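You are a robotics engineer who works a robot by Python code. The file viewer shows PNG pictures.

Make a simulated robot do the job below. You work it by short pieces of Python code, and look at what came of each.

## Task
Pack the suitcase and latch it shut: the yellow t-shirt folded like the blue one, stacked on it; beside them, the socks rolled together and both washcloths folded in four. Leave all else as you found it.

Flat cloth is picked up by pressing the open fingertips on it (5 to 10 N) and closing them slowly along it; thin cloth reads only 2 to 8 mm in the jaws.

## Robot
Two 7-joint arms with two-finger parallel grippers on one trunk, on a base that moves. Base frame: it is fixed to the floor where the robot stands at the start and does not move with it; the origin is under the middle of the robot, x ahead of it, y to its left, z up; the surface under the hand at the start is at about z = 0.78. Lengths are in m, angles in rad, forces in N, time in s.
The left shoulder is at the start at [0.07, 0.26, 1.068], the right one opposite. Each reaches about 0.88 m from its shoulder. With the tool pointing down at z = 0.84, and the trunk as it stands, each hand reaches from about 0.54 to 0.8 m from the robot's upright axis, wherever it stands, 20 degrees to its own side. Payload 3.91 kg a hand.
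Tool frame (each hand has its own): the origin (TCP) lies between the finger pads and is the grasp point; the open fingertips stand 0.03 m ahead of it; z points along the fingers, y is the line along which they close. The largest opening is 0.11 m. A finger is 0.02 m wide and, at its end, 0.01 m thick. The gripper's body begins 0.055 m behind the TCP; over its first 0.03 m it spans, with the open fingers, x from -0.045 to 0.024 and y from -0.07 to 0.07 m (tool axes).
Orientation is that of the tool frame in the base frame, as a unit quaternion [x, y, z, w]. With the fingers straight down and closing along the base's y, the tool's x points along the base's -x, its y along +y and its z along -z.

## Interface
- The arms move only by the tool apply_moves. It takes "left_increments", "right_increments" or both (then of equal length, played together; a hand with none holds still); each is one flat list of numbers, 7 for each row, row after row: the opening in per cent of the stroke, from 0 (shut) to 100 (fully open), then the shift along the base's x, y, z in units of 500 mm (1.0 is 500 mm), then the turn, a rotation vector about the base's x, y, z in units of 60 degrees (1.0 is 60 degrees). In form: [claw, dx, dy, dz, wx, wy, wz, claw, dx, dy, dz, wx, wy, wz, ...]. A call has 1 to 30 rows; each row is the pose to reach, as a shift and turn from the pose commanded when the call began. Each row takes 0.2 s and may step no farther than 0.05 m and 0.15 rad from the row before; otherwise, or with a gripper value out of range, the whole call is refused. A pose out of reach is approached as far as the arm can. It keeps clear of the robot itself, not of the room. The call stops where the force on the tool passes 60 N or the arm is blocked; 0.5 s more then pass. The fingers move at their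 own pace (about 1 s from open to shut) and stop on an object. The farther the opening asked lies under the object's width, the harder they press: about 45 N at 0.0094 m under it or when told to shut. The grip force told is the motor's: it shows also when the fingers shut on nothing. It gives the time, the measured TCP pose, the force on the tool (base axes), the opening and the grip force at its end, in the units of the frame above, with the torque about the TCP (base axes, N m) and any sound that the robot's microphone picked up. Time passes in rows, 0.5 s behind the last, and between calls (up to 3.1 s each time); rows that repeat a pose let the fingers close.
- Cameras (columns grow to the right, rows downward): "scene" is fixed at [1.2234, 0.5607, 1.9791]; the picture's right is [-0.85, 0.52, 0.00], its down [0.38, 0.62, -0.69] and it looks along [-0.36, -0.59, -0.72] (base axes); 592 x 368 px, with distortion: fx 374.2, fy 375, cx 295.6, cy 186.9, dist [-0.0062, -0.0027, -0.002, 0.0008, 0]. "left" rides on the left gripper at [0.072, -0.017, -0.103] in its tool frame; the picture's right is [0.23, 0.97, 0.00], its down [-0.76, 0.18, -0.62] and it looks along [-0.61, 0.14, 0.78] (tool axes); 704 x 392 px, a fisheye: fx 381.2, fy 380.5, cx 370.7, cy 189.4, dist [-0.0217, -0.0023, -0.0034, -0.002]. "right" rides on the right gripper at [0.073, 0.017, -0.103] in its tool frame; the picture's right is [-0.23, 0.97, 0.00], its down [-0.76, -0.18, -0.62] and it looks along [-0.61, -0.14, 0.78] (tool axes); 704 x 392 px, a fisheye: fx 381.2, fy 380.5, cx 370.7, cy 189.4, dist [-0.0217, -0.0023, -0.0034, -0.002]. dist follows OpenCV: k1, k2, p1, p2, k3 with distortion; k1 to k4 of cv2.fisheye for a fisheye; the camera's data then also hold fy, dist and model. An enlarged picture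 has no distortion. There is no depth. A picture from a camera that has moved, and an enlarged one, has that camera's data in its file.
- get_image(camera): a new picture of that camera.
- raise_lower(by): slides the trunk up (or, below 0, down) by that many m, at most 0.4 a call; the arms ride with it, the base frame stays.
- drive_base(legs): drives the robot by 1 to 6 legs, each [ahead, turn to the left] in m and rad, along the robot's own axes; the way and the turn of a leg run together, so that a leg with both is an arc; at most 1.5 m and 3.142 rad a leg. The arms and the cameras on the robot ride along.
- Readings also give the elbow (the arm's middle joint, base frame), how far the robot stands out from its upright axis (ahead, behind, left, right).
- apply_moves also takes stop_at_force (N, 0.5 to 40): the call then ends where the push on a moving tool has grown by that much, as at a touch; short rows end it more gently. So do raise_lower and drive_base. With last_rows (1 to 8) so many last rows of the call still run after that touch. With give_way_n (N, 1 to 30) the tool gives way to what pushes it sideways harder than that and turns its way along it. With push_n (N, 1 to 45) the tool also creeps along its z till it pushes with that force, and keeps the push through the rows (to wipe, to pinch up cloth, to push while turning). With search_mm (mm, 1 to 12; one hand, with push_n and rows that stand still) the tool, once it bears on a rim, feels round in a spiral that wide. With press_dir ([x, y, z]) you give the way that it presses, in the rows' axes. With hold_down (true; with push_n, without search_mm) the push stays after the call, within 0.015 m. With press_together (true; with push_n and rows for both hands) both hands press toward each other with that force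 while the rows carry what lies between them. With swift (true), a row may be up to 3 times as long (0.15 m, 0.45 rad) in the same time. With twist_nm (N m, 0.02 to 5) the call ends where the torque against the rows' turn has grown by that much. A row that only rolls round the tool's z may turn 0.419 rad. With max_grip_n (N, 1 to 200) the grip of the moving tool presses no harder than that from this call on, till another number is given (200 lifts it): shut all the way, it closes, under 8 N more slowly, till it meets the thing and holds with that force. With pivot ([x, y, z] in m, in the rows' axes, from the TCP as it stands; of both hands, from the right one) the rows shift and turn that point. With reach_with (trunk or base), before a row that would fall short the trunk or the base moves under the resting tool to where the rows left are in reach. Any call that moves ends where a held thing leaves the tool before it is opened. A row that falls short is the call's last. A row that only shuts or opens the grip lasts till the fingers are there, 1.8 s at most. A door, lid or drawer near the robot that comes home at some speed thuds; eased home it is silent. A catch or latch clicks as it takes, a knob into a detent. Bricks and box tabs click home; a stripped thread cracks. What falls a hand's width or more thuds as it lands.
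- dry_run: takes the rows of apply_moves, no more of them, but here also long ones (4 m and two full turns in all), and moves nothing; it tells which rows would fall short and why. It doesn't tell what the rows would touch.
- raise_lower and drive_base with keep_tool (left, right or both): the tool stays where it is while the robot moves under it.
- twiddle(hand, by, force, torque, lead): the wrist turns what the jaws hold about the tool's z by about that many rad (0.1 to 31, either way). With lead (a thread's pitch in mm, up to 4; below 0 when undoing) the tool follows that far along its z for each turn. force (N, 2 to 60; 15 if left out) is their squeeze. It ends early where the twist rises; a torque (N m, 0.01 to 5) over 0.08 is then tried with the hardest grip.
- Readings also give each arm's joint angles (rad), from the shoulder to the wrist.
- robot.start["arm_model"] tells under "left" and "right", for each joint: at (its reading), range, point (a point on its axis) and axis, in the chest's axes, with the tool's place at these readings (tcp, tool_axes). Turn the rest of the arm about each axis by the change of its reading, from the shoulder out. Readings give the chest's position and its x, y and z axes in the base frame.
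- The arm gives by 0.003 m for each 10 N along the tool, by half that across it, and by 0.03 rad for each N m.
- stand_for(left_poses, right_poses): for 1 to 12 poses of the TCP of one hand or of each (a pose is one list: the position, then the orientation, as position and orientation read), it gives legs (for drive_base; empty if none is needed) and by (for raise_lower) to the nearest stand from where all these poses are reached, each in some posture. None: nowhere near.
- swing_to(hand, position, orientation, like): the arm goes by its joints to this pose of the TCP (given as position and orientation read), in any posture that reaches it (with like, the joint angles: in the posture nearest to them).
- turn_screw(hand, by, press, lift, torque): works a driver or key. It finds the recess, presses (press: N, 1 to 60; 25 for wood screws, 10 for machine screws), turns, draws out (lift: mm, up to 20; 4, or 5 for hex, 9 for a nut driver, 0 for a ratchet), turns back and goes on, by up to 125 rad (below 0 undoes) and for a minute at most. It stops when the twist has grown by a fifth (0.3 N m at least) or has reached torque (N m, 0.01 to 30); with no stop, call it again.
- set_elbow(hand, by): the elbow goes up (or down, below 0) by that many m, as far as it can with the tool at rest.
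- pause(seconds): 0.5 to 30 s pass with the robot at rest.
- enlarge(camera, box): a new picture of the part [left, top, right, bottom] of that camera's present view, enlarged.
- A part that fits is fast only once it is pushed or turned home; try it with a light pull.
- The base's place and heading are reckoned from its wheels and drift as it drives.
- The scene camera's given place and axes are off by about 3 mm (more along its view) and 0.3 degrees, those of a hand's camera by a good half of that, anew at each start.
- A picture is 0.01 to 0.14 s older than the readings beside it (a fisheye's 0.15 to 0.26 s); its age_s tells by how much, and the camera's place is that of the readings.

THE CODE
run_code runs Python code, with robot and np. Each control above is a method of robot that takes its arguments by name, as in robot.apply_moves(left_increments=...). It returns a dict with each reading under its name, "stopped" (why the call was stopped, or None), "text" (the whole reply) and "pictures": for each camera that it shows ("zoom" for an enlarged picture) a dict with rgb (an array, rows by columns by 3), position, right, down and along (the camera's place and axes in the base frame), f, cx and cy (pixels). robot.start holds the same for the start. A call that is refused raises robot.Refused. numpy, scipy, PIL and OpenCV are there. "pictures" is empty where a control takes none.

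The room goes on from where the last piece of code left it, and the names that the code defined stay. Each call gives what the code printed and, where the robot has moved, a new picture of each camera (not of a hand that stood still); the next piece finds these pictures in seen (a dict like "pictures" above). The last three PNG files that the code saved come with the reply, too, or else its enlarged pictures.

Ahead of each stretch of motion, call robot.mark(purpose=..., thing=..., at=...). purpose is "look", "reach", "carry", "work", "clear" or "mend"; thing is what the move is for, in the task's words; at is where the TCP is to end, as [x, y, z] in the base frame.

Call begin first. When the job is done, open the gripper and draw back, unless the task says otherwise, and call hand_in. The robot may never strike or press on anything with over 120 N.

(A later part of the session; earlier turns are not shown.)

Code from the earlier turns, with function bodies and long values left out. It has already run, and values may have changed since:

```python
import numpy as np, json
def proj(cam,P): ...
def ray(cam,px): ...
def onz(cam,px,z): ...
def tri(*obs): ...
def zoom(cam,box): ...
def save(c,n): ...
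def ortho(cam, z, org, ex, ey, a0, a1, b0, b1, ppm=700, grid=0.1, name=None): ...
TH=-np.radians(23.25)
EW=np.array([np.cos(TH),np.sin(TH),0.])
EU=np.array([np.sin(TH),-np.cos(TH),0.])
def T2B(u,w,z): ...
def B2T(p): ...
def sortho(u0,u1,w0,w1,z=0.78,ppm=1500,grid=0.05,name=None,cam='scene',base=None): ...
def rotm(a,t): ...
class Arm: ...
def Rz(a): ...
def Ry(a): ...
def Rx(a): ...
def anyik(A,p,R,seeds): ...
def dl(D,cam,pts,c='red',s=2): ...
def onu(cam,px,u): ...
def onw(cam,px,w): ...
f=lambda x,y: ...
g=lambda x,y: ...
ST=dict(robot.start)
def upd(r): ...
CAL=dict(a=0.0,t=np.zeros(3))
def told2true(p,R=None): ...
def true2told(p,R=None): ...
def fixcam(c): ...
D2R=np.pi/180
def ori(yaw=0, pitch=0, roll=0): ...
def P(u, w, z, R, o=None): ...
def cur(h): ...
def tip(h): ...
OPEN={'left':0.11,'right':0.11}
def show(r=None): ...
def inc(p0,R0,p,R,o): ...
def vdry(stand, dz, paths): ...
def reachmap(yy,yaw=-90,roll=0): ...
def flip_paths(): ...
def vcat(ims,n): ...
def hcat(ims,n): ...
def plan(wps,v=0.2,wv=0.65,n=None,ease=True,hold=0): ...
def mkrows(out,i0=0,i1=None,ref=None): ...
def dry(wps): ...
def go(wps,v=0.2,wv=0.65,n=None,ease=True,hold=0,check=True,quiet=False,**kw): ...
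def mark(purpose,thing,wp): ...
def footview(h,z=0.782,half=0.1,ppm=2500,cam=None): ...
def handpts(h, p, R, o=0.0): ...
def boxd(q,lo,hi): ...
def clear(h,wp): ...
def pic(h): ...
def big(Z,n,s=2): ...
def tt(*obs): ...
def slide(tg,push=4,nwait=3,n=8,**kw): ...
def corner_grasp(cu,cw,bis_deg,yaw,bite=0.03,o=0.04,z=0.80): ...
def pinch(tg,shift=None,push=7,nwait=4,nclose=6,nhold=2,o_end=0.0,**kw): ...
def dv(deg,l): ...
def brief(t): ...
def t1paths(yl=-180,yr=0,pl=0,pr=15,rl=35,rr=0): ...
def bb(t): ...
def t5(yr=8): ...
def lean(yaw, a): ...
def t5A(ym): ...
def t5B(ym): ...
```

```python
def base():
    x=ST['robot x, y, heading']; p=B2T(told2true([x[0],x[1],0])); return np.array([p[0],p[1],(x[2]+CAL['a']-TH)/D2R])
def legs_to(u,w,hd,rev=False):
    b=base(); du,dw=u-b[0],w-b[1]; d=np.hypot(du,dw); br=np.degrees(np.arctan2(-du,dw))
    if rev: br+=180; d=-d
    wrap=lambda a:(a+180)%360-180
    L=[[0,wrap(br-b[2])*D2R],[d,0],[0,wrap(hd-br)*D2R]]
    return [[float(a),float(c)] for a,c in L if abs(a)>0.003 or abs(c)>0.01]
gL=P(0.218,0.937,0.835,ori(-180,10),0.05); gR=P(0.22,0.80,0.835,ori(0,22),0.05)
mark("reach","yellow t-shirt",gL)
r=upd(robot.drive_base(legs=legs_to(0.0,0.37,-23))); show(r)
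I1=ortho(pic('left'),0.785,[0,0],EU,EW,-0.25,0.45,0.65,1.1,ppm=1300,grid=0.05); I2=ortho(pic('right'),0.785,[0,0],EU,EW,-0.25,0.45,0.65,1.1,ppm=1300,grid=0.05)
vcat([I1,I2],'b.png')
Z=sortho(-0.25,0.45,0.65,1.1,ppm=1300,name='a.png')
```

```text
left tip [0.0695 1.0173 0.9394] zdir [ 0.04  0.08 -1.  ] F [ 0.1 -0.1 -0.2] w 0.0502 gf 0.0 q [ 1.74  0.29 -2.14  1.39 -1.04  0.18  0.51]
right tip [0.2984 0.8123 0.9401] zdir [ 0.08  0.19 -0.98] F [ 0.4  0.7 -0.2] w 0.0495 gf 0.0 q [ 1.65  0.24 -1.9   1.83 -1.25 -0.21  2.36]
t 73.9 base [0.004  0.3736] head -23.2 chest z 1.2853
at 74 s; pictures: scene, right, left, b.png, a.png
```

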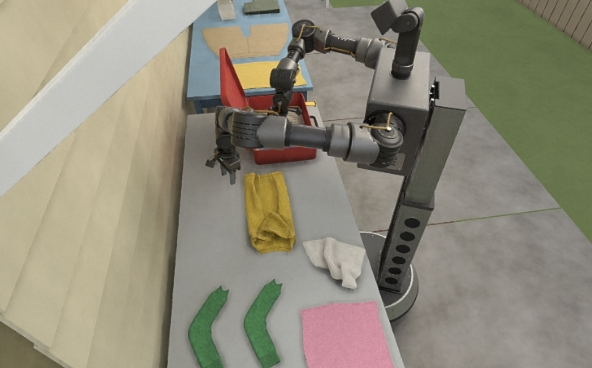

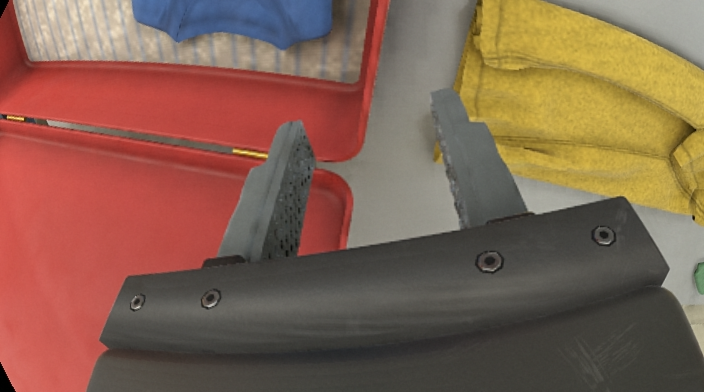

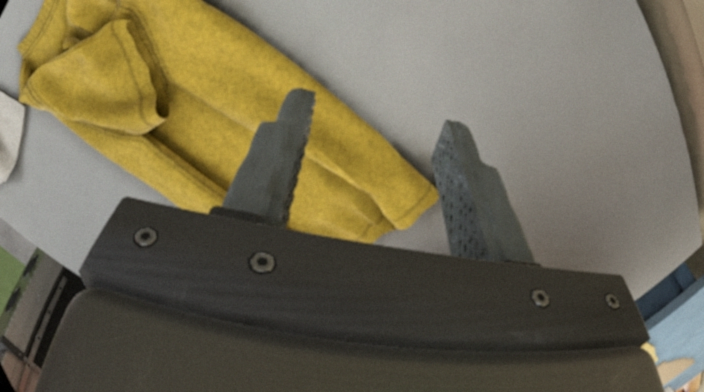

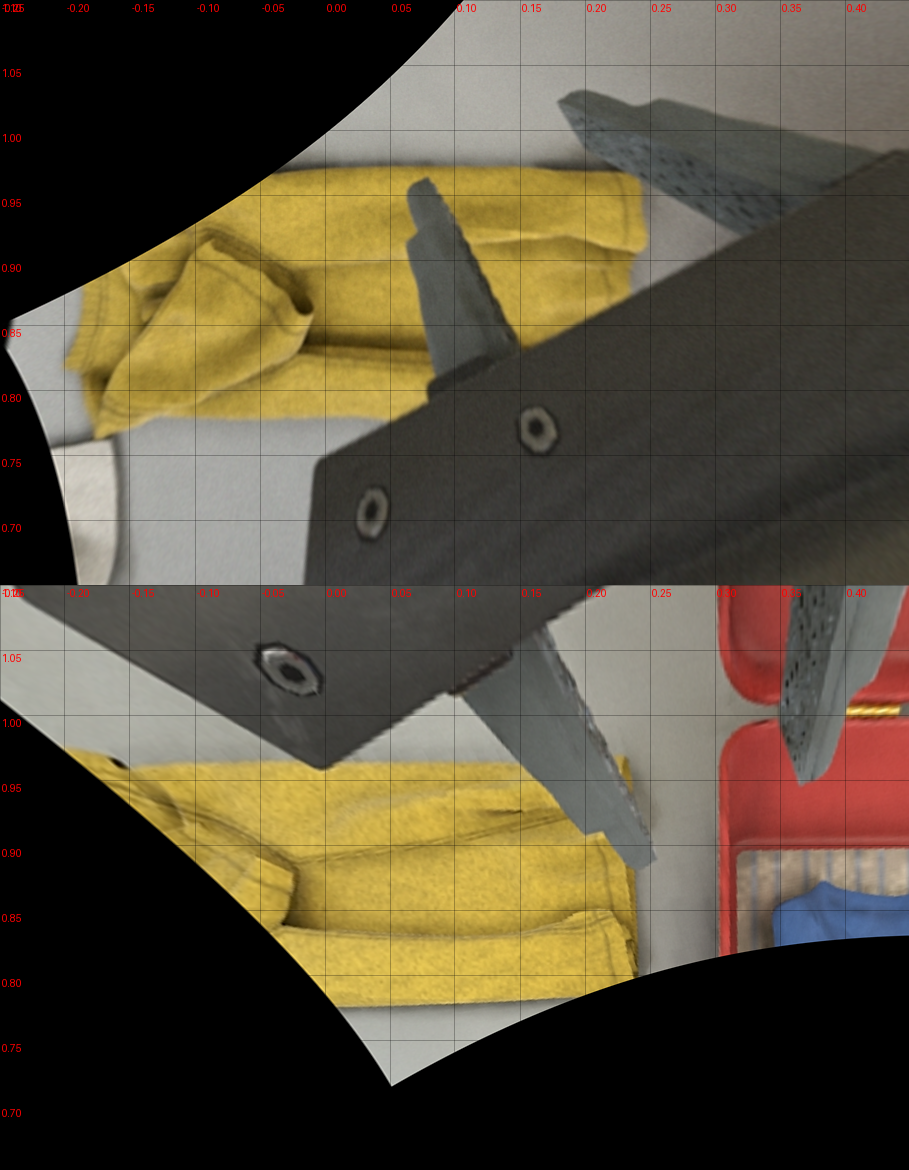

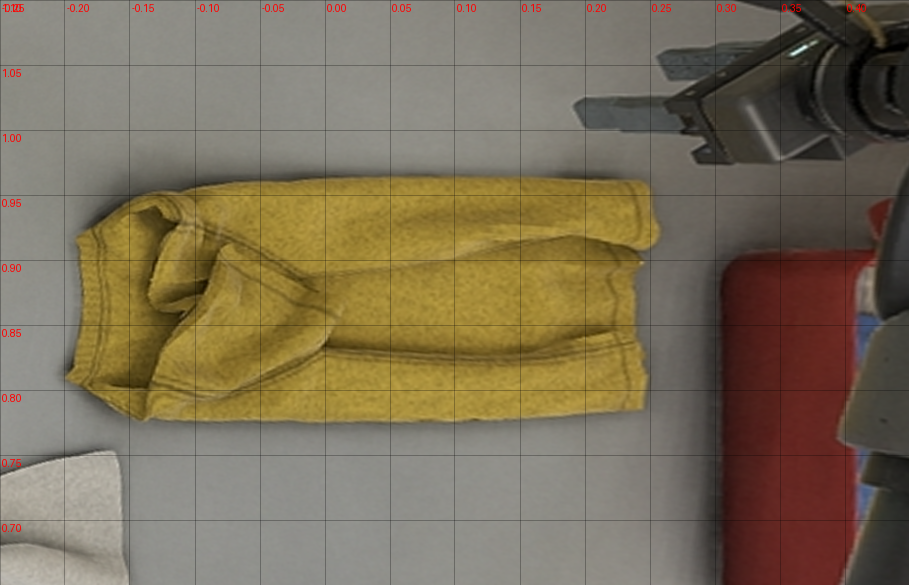

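```python
gL=P(0.222,0.940,0.82,ori(-180,8),0.042); gR=P(0.223,0.81,0.82,ori(0,18),0.042)
for h,w_ in(('left',P(0.222,0.940,0.783,ori(-180,8),0.042)),('right',P(0.223,0.81,0.785,ori(0,18),0.042))): print(clear(h,w_))
W=dict(left=[P(0.14,0.985,0.91,ori(-168,8),0.045),P(0.21,0.945,0.86,ori(-178,8),0.042),gL],right=[P(0.25,0.80,0.92,ori(12,15),0.045),P(0.223,0.805,0.865,ori(2,18),0.042),gR])
mark("reach","yellow t-shirt",gL)
r=go(W,v=0.14)
hcat([footview('left',z=0.79),footview('right',z=0.785)],'b.png')
```

```text
{'finger': (0.051, 0.05, 0.001), 'body': (0.013, 0.013, 0.08), 'cam': (0.113, 0.078, 0.131), 'wrist': (0.088, 0.033, 0.163)}
{'finger': (0.049, 0.124, 0.001), 'body': (0.012, 0.084, 0.077), 'cam': (0.077, 0.203, 0.092), 'wrist': (0.079, 0.14, 0.149)}
rows 11
left tip [0.2227 0.9396 0.8198] zdir [ 0.    0.14 -0.99] F [ 0.1  0.2 -0.2] w 0.0413 gf 0.2 q [ 1.44 -0.19 -2.18  0.88 -1.03  0.11  0.02]
right tip [0.2235 0.8101 0.8192] zdir [-0.    0.31 -0.95] F [0.3 0.3 0.1] w 0.0436 gf 0.1 q [ 1.37  0.14 -1.98  1.72 -1.03 -0.54  2.68]
t 76.4 base [0.004  0.3736] head -23.2 chest z 1.2862
at 76 s; pictures: scene, right, left, b.png
```

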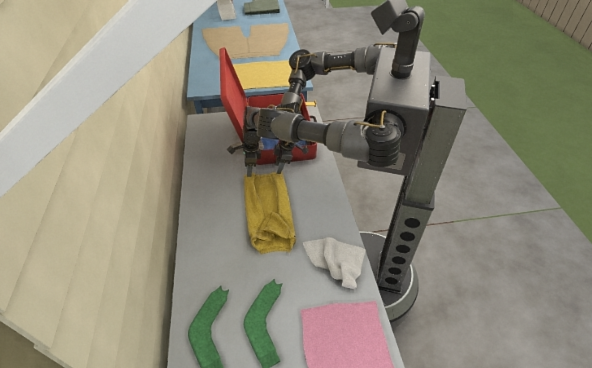

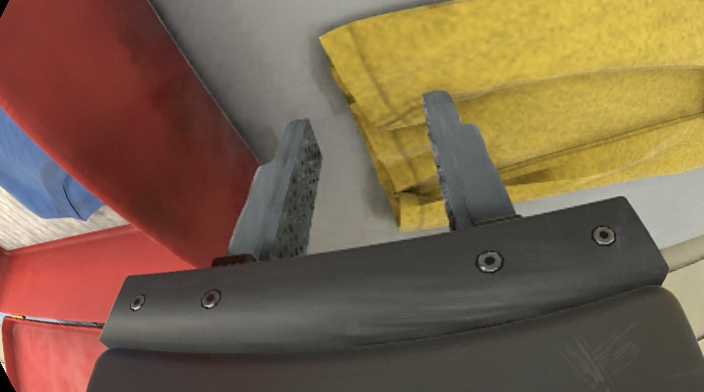

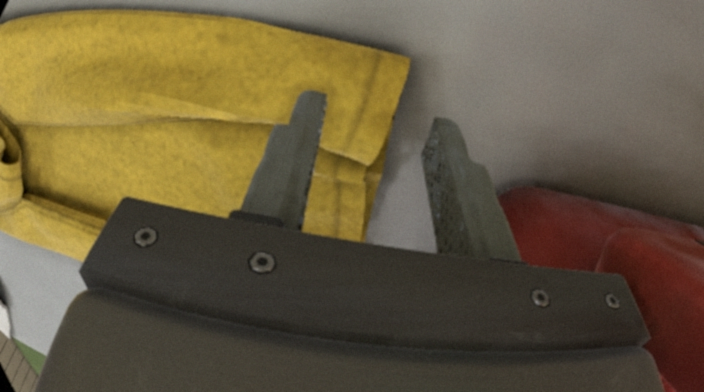

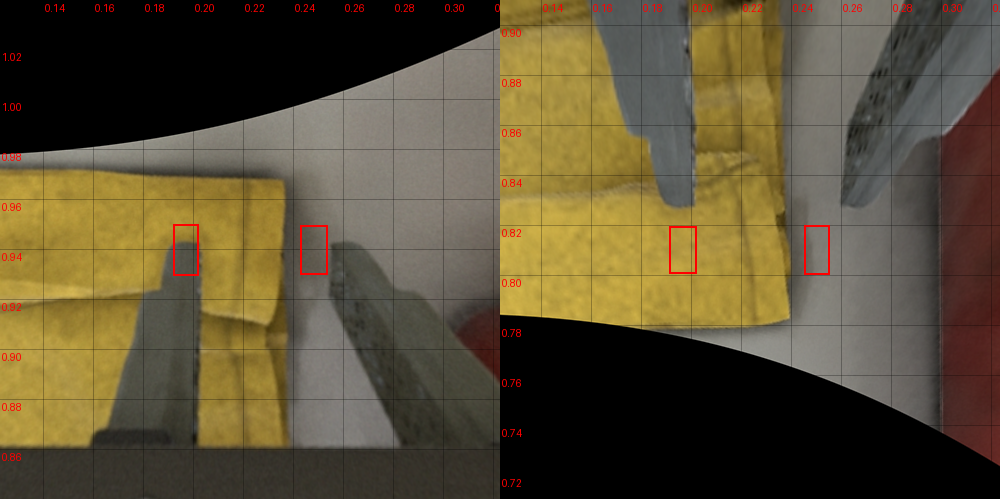

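```python
gL=P(0.220,0.943,0.792,ori(-180,8,-3),0.042); gR=P(0.221,0.808,0.791,ori(0,18,-3),0.042)
print(clear('left',gL),clear('right',gR))
mark("reach","yellow t-shirt",gL)
r=pinch(dict(left=gL,right=gR),shift=dict(left=(-0.017,0),right=(-0.017,0)),nwait=5,nclose=8,nhold=3)
```

```text
{'finger': (0.05, 0.048, 0.008), 'body': (0.011, 0.008, 0.085), 'cam': (0.116, 0.072, 0.14), 'wrist': (0.092, 0.026, 0.171)} {'finger': (0.047, 0.125, 0.005), 'body': (0.01, 0.085, 0.08), 'cam': (0.073, 0.204, 0.097), 'wrist': (0.08, 0.14, 0.154)}
left tip [0.203  0.944  0.7861] zdir [-0.06  0.14 -0.99] F [ 1.7 -0.1  6.3] w 0.003 gf 45.1 q [ 1.36 -0.23 -2.24  0.74 -1.03  0.14 -0.04]
right tip [0.2046 0.8104 0.7856] zdir [-0.06  0.31 -0.95] F [2.1 0.7 7.9] w 0.0073 gf 5.8 q [ 1.28  0.14 -1.97  1.64 -0.91 -0.56  2.55]
t 80.2 base [0.004  0.3736] head -23.2 chest z 1.2863
at 80 s; pictures: scene, right, left
```

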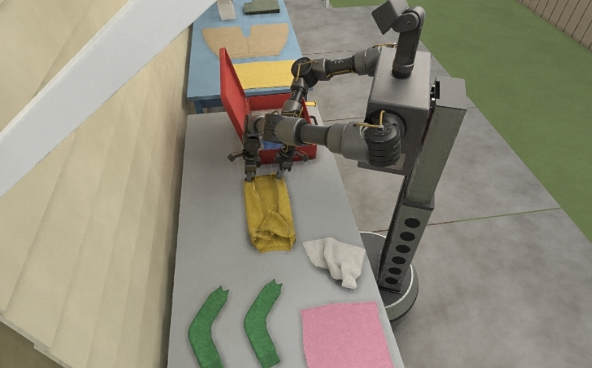

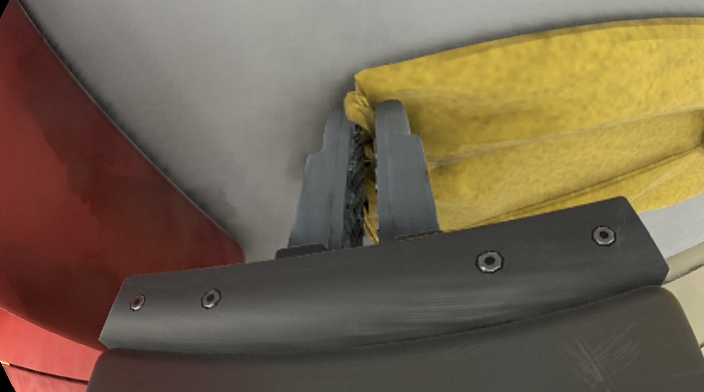

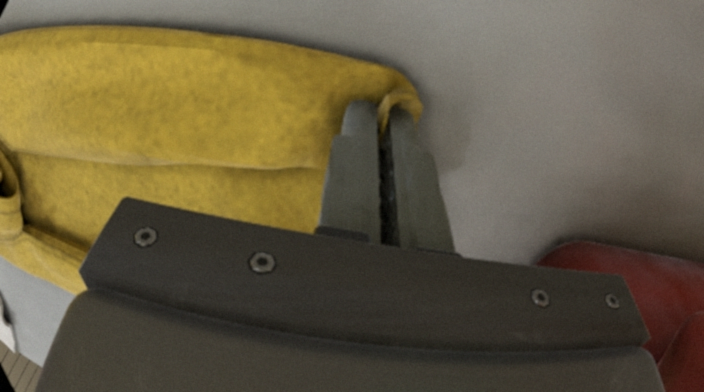

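```python
W=dict(left=[P(0.195,0.943,0.815,ori(-180,7,0)),P(0.165,0.942,0.85,ori(-184,5)),P(0.122,0.94,0.87,ori(-190,3))],
       right=[P(0.194,0.81,0.815,ori(0,18,0)),P(0.15,0.81,0.85,lean(2,18)),P(0.088,0.811,0.87,lean(5,17))])
mark("work","yellow t-shirt",P(-0.15,0.94,0.81,ori(-180)))
r=go(W,v=0.1)
big(zoom('scene',[235,150,335,255]),'a.png')
```

```text
rows 10
left tip [0.1213 0.9409 0.8665] zdir [ 0.    0.04 -1.  ] F [ 0.2 -0.1 -0.1] w 0.003 gf 45.3 q [ 1.56  0.15 -2.04  1.36 -1.11  0.04 -0.11]
right tip [0.0869 0.8112 0.8678] zdir [-0.02  0.29 -0.96] F [ 0.3  0.5 -0.3] w 0.0046 gf 45.1 q [ 1.4  -0.18 -1.85  1.64 -1.26 -0.47  2.88]
t 82.9 base [0.004  0.3736] head -23.2 chest z 1.2844
at 83 s; pictures: scene, right, left, a.png
```

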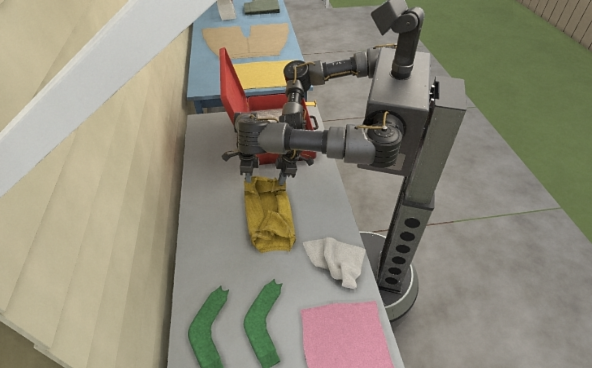

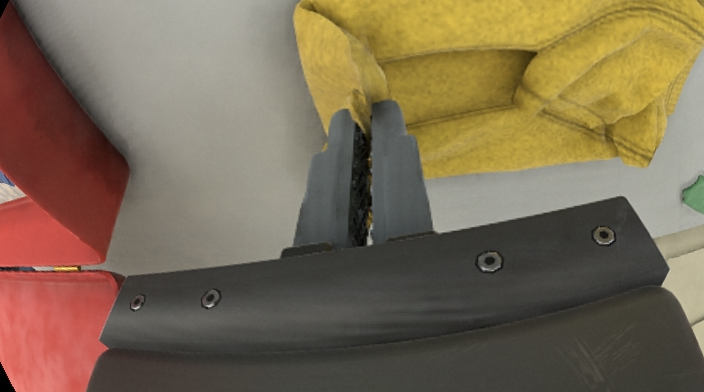

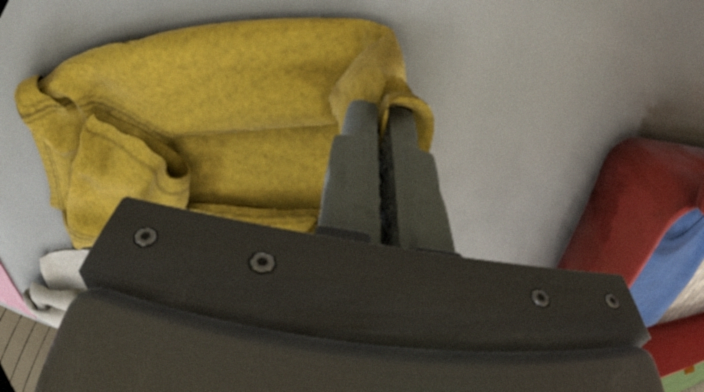

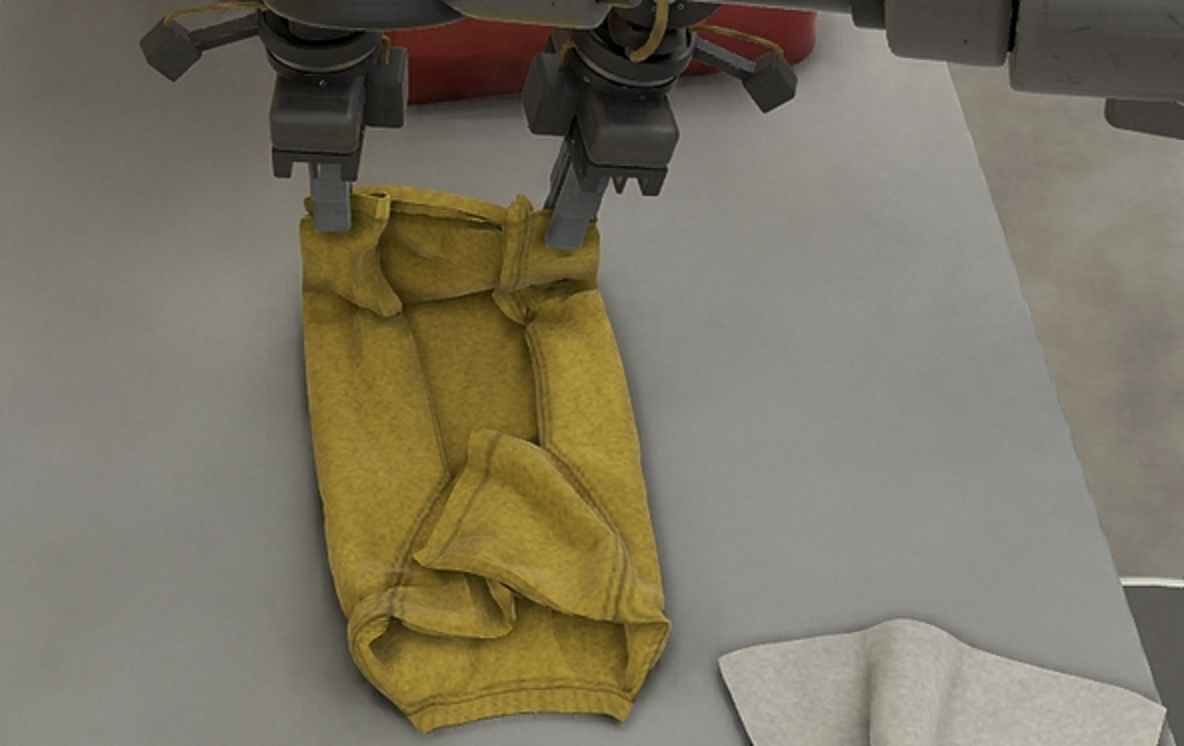

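```python
r=upd(robot.drive_base(legs=[[0,22.5*D2R]])); show(r)
big(zoom('scene',[235,160,335,265]),'a.png')
I1=ortho(pic('left'),0.79,[0,0],EU,EW,-0.3,0.2,0.7,1.05,ppm=1500,grid=0.05); I2=ortho(pic('right'),0.79,[0,0],EU,EW,-0.3,0.2,0.7,1.05,ppm=1500,grid=0.05)
vcat([I1,I2],'b.png')
```

```text
left tip [-0.1031  0.9433  0.8668] zdir [-0.02  0.04 -1.  ] F [ 0.2 -0.1 -0.1] w 0.003 gf 45.5 q [ 1.56  0.15 -2.04  1.36 -1.11  0.04 -0.11]
right tip [-0.0857  0.8108  0.8669] zdir [-0.13  0.26 -0.96] F [ 0.   0.4 -0.1] w 0.0043 gf 44.9 q [ 1.4  -0.18 -1.85  1.64 -1.25 -0.47  2.87]
t 85.1 base [-0.0005  0.3746] head -0.6 chest z 1.2844
at 85 s; pictures: scene, right, left, a.png, b.png
```

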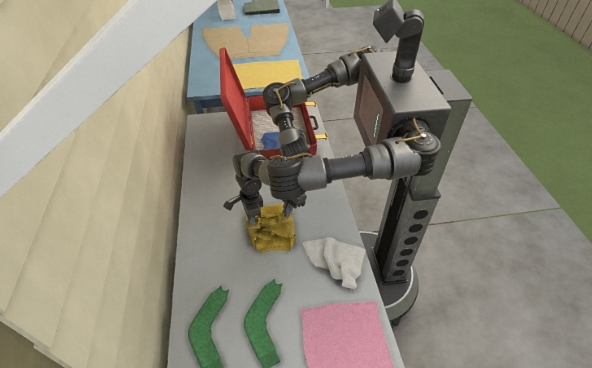

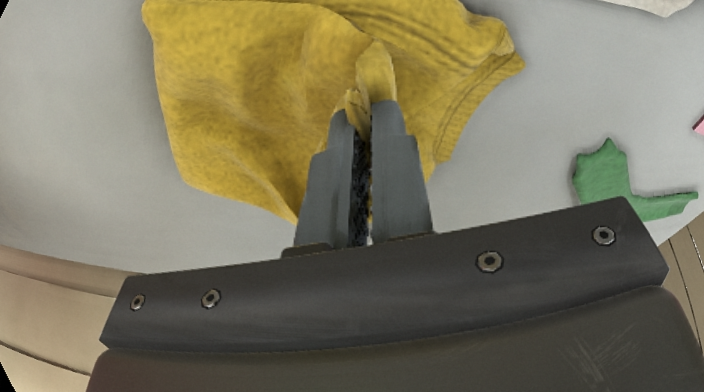

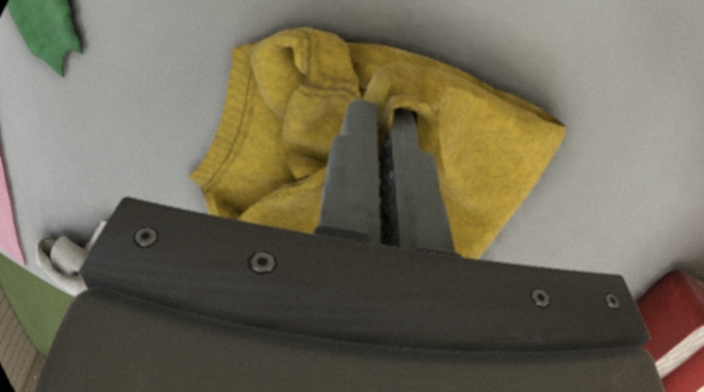

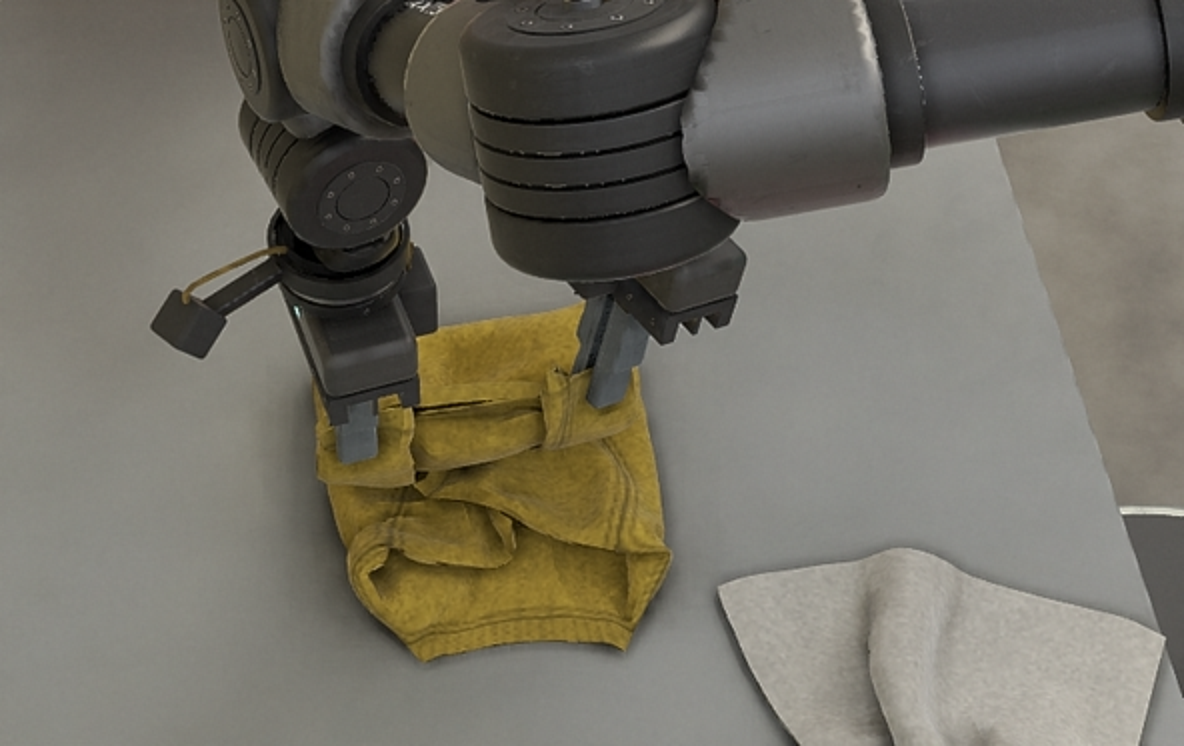

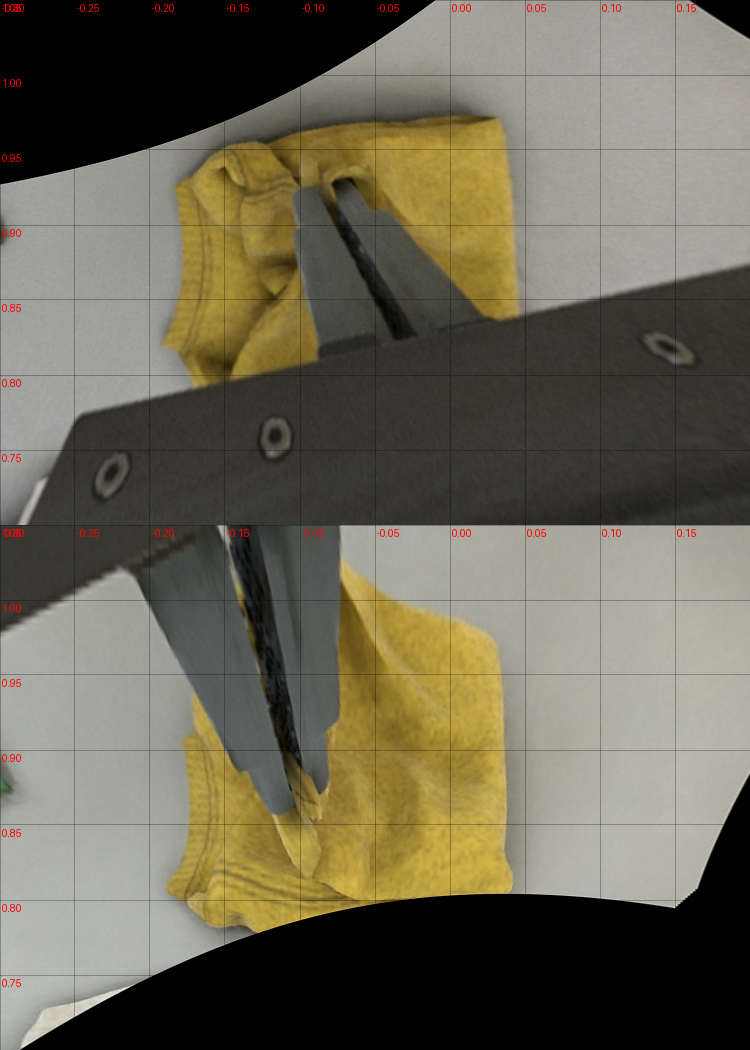

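```python
W=dict(left=[P(-0.128,0.94,0.852,ori(-175,1)),P(-0.144,0.937,0.828,ori(-180,0)),P(-0.147,0.935,0.808,ori(-180,0))],
       right=[P(-0.126,0.808,0.855,lean(22,15)),P(-0.147,0.806,0.832,lean(20,14)),P(-0.152,0.806,0.81,lean(18,14))])
r=go(W,v=0.07)
big(zoom('scene',[235,185,320,265]),'a.png')
hcat([footview('left',z=0.785),footview('right',z=0.785)],'b.png')
```

```text
rows 9
left tip [-0.1476  0.9348  0.8079] zdir [-0.  0. -1.] F [ 0.2 -0.   0.7] w 0.003 gf 45.1 q [ 1.47  0.21 -2.12  1.32 -0.99  0.04 -0.41]
right tip [-0.153   0.8054  0.8103] zdir [-0.08  0.23 -0.97] F [0.2 0.4 0.2] w 0.0043 gf 45.2 q [ 1.23 -0.39 -1.86  1.19 -1.23 -0.46  2.81]
t 87.2 base [-0.0005  0.3746] head -0.6 chest z 1.2844
at 87 s; pictures: scene, right, left, a.png, b.png
```

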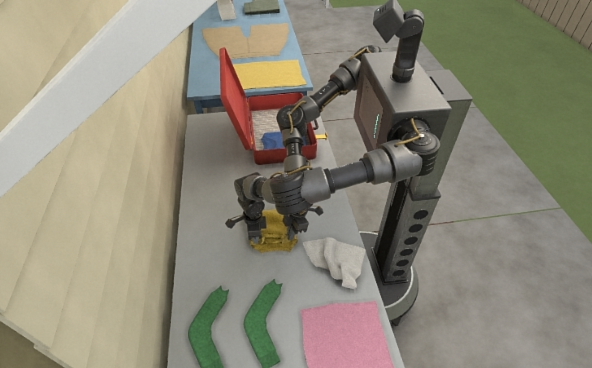

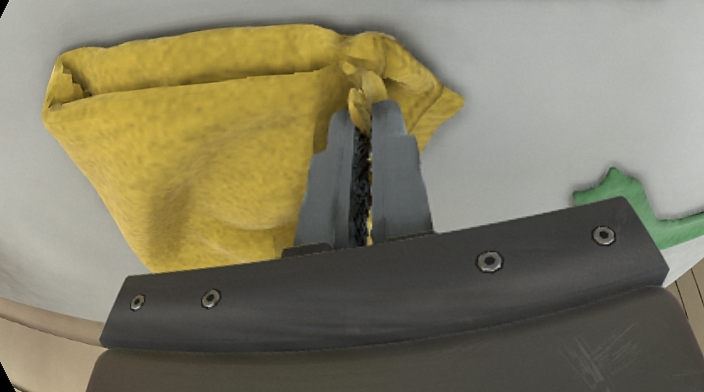

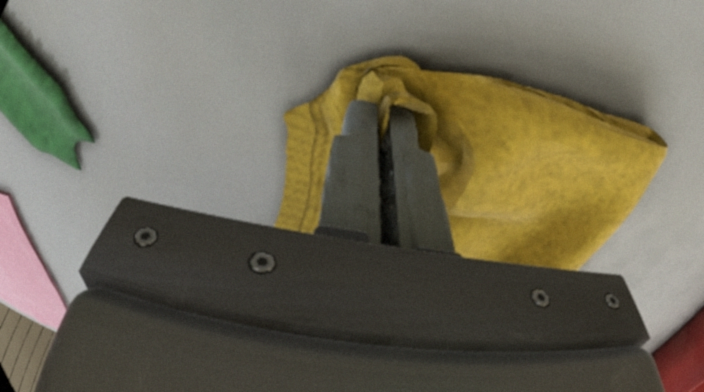

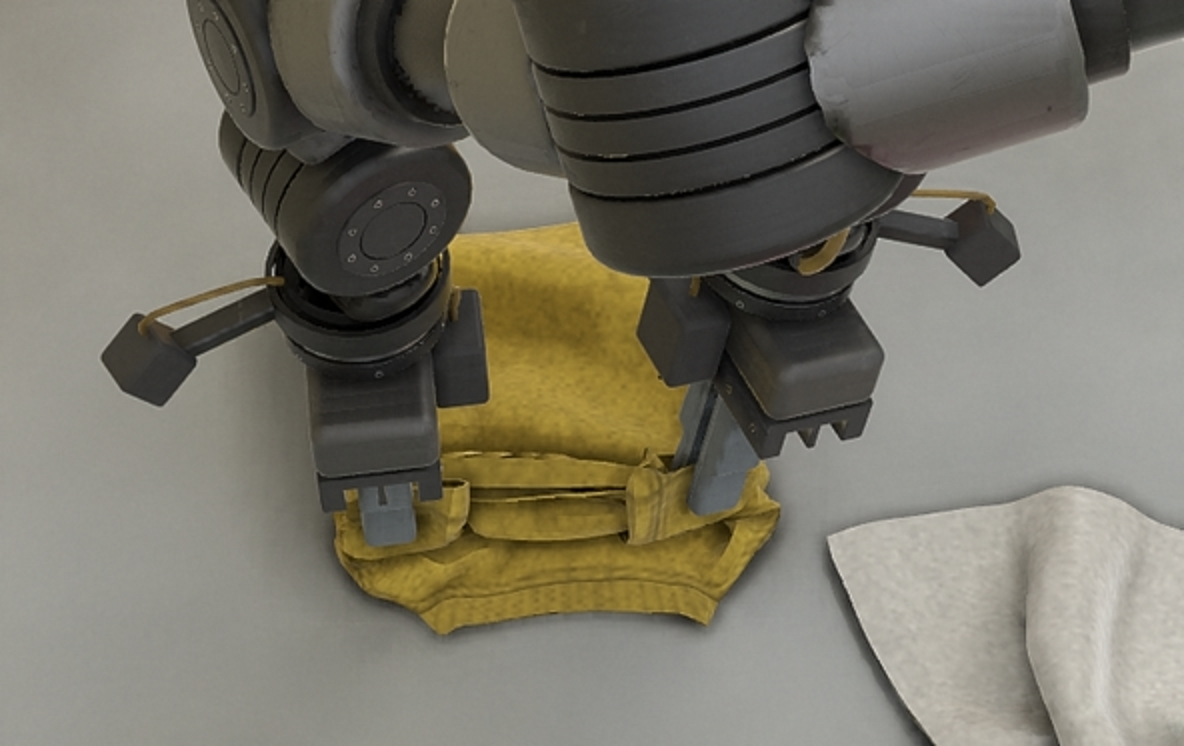

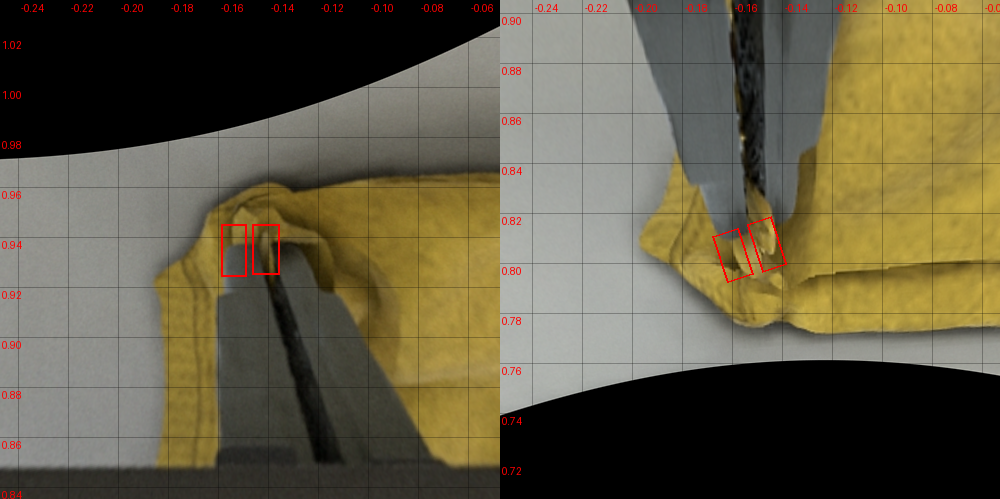

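```python
RL=ori(-180,0,13); RRg=rotm(EW,-13*D2R)@lean(14,14)
def bite(inner,R,o):
    # inner: table point of the inner fingertip's pad edge; outer finger lies toward -u
    y=R[:,1]*(1 if R[:,1]@EU<0 else -1); c=B2T(T2B(*inner)+y*o/2); return P(c[0],c[1],c[2],R,o)
bL=bite((-0.143,0.930,0.794),RL,0.056); bR=bite((-0.149,0.814,0.796),RRg,0.058)
def fingers(wp):
    p,R,o=wp; return [B2T(p+R@np.array([0,s*(o/2+.005),0.03])) for s in(-1,1)]
print(fingers(bL),fingers(bR))
Lp=[P(-0.147,0.935,0.81,ori(-180)),bL,P(-0.13,0.93,0.90,ori(-175,0,5)),P(-0.10,0.90,1.02,ori(-135)),P(-0.11,0.85,1.10,ori(-90,0,8))]
Rp=[P(-0.152,0.806,0.81,lean(18,14)),bR,P(-0.11,0.815,0.90,lean(22,14)),P(-0.02,0.82,1.02,lean(55,12)),P(0.005,0.85,1.10,ori(90,0,-8))]
for hd in(0,6,10,14): print(hd,bb(vdry((0,0.3746,hd),0.217,dict(left=Lp,right=Rp))['text']))
```

```text
[array([-0.2024,  0.93  ,  0.7803]), array([-0.1381,  0.93  ,  0.7951])] [array([-0.1443,  0.8152,  0.7971]), array([-0.2086,  0.7988,  0.7822])]
0 right : row 2, 3 (row 2: the arm would meet the robot's body; short by 0.034 m and 0.227 rad)
6 right : row 2, 3 (row 2: joint 2 at its end; short by 0.019 m and 0.122 rad)
10 right : row 2, 3, 4 (row 2: joint 2 at its end; short by 0.009 m and 0.052 rad)
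14 right : row 3, 4 (row 3: joint 5, 7 at its end; short by 0.122 m and 0.244 rad)
at 87 s; pictures: scene
```

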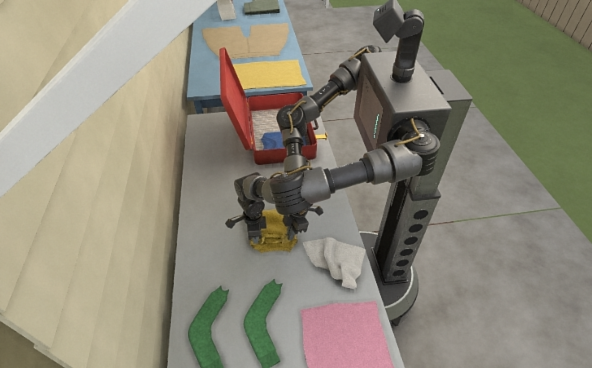

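```python
RRg=rotm(EW,-12*D2R)@lean(22,14)
bR=bite((-0.149,0.818,0.796),RRg,0.056); print(fingers(bR))
Lp=[P(-0.147,0.935,0.81,ori(-180)),bL,P(-0.145,0.93,0.86,ori(-178,0,8)),P(-0.16,0.92,0.95,ori(-155,0,5)),P(-0.18,0.88,1.04,ori(-120,0,5)),P(-0.18,0.85,1.12,ori(-80,0,8))]
Rp=[P(-0.152,0.806,0.81,lean(22,14)),bR,P(-0.135,0.818,0.86,lean(36,14)),P(-0.10,0.825,0.95,lean(58,14)),P(-0.075,0.845,1.04,lean(82,12)),P(-0.065,0.87,1.12,lean(100,8))]
for hd in(12,14,17): print(hd,bb(vdry((0,0.3746,hd),0.217,dict(left=Lp,right=Rp))['text']))
```

```text
[array([-0.1445,  0.8199,  0.797 ]), array([-0.2043,  0.7951,  0.7842])]
12 every row is in reach
14 every row is in reach
17 left : row 1 (row 1: the arm would meet the other arm; short by 0.017 m and 0.035 rad)
at 87 s; pictures: scene
```

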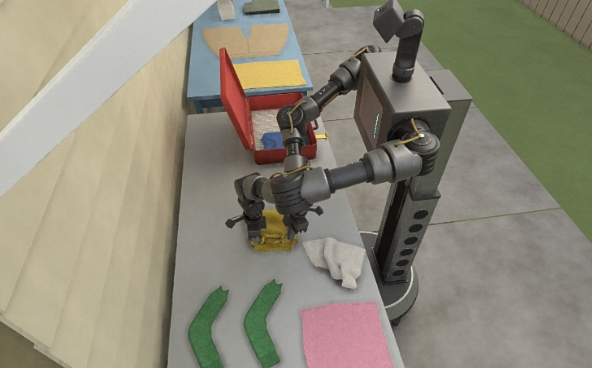

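```python
oL=bite((-0.144,0.931,0.808),ori(-180,0,6),0.056); oR=bite((-0.150,0.814,0.811),lean(24,14),0.056)
mark("reach","yellow t-shirt",bL)
r=go(dict(left=[oL],right=[oR]),n=5,ease=False)
r=upd(robot.drive_base(legs=[[0,13*D2R]],keep_tool="both")); show(r)
big(zoom('scene',[235,185,320,265]),'a.png')
hcat([footview('left',z=0.785),footview('right',z=0.785)],'b.png')
```

```text
Traceback (most recent call last):
  File "code47", line 4, in <module>
    r=go(dict(left=[oL],right=[oR]),n=5,ease=False)
  File "code15", line 51, in go
    if 'every row is in reach' not in t: raise RuntimeError(t)
                                         ^^^^^^^^^^^^^^^^^^^^^
RuntimeError: right hand would fall short: row 5 (row 5: the arm would meet the robot's body; short by 0.007 m and 0.035 rad; the last pose is in reach with the trunk moved by -0.25 m; with reach_with the robot looks for a place from which the rows are in reach)
at 87 s; pictures: scene
```

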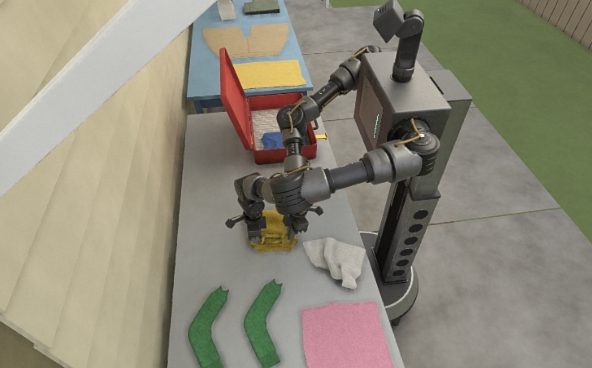

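```python
r=upd(robot.drive_base(legs=[[0,12.5*D2R]],keep_tool="both")); show(r)
oL=bite((-0.144,0.931,0.808),RL,0.056); oR=bite((-0.150,0.817,0.810),RRg,0.056)
mL=bite((-0.145,0.933,0.809),ori(-180,0,3),0.04); mR=bite((-0.151,0.811,0.811),lean(22,14),0.04)
r=go(dict(left=[mL,oL],right=[mR,oR]),n=6,ease=False)
big(zoom('scene',[235,185,320,265]),'a.png')
hcat([footview('left',z=0.785),footview('right',z=0.785)],'b.png')
```

```text
left tip [-0.1448  0.9353  0.8078] zdir [-0.  0. -1.] F [0.1 0.1 0.4] w 0.003 gf 45.3 q [ 1.44 -0.13 -2.17  0.94 -1.02  0.21 -0.6 ]
right tip [-0.1504  0.8064  0.8102] zdir [-0.08  0.23 -0.97] F [-0.3  0.6  0.2] w 0.0043 gf 45.2 q [ 1.19 -0.14 -1.73  1.43 -1.37 -0.6   3.01]
t 90.1 base [0.0021 0.3734] head 11.4 chest z 1.2839
rows 6
left tip [-0.1706  0.9309  0.8015] zdir [ 0.22 -0.01 -0.97] F [ 0.2 -0.  -0.1] w 0.0558 gf 0.0 q [ 1.41  0.08 -2.08  1.06 -0.86  0.25 -0.7 ]
right tip [-0.1757  0.8065  0.8044] zdir [ 0.11  0.22 -0.97] F [-0.5  0.3 -0.2] w 0.0561 gf 0.1 q [ 1.2  -0.38 -1.79  1.02 -1.46 -0.47  2.82]
t 91.7 base [0.0021 0.3735] head 11.4 chest z 1.2839
at 92 s; pictures: scene, right, left, a.png, b.png
```

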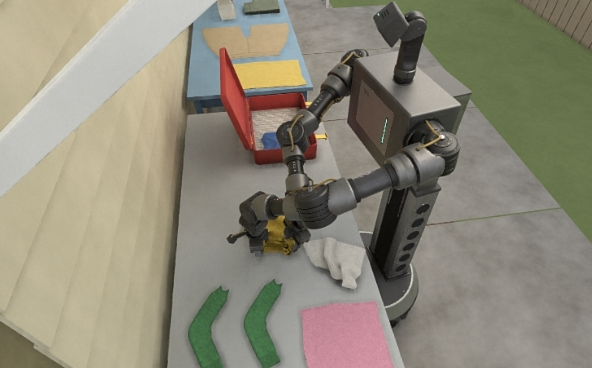

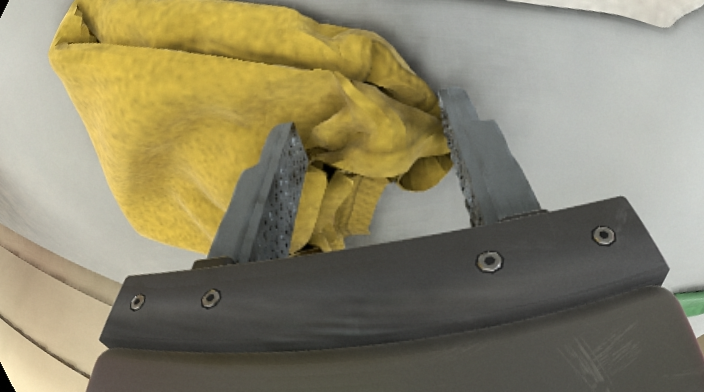

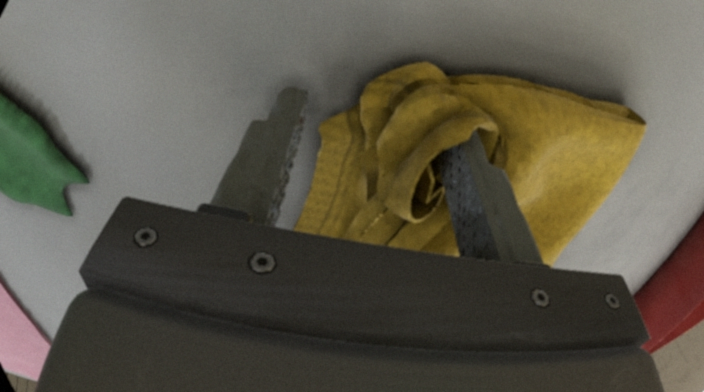

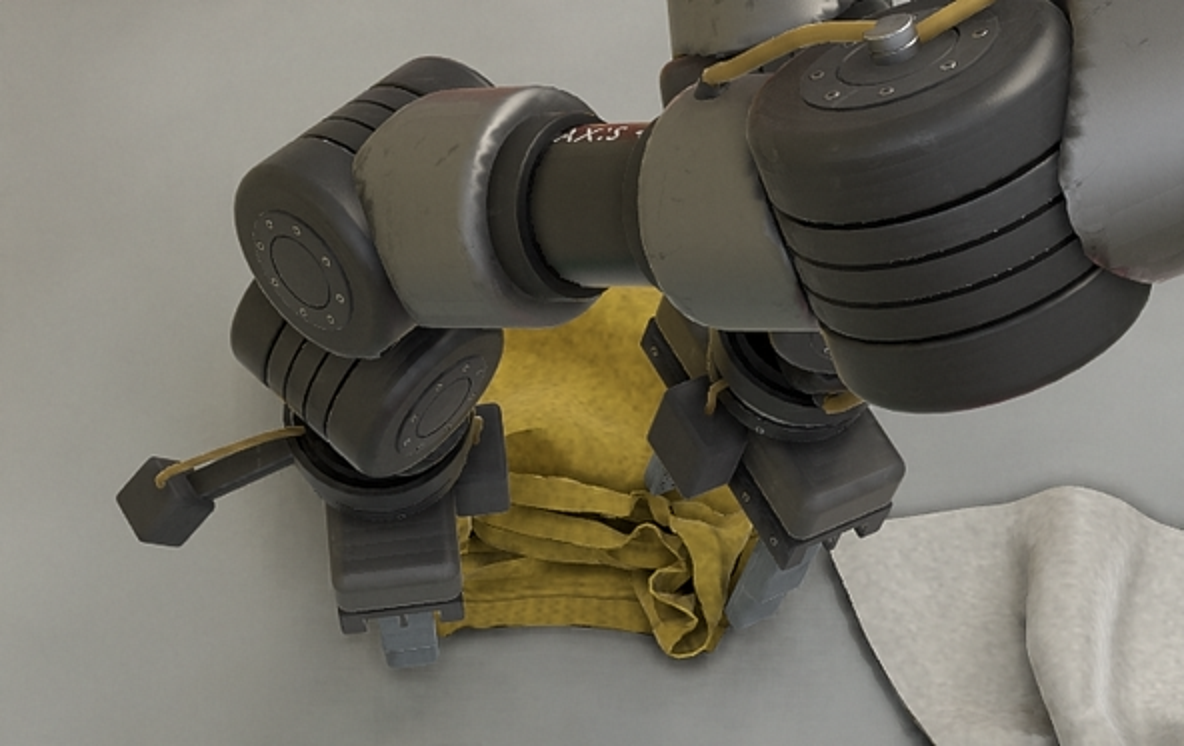

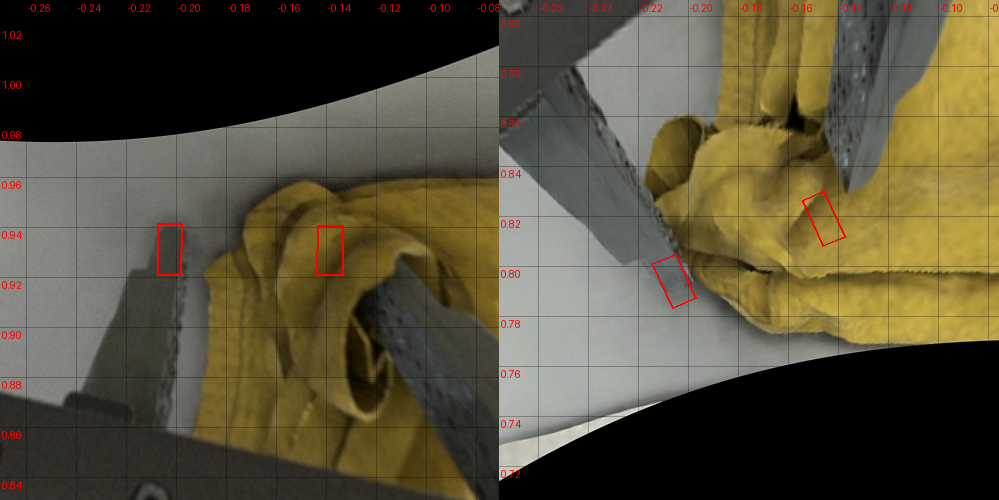

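```python
bL=bite((-0.142,0.928,0.800),RL,0.056); bR=bite((-0.148,0.819,0.801),RRg,0.058)
def pinch3(tg,sh,push=7,nwait=4,nclose=9,nhold=3,**kw):
    out={}
    for h,(p,R,o) in tg.items():
        p0,R0=cur(h); s_=T2B(*sh[h])
        l=[(p0+(p-p0)*s,R,o) for s in(0.6,1.0)]+[(p,R,o)]*nwait
        l+=[(p+s_*(i+1)/nclose,R,o*(1-(i+1)/nclose)) for i in range(nclose)]+[(p+s_,R,0)]*nhold
        out[h]=l; OPEN[h]=0
    r=upd(robot.apply_moves(**mkrows(out),push_n=push,**kw)); show(r); return r
r=pinch3(dict(left=bL,right=bR),dict(left=(0.02,0,0.003),right=(0.019,0.008,0.003)),nwait=5)
big(zoom('scene',[235,185,320,265]),'a.png')
```

```text
left tip [-0.148   0.9279  0.7902] zdir [ 0.23  0.01 -0.97] F [-1.6 -0.4  6.6] w 0.0086 gf 13.9 q [ 1.38  0.04 -2.07  1.04 -0.85  0.22 -0.67]
right tip [-0.1547  0.8182  0.789 ] zdir [ 0.11  0.23 -0.97] F [-1.4  0.4  7. ] w 0.0073 gf 38.4 q [ 1.18 -0.32 -1.8   1.06 -1.43 -0.5   2.8 ]
t 96.2 base [0.0021 0.3735] head 11.4 chest z 1.2839
at 96 s; pictures: scene, right, left, a.png
```

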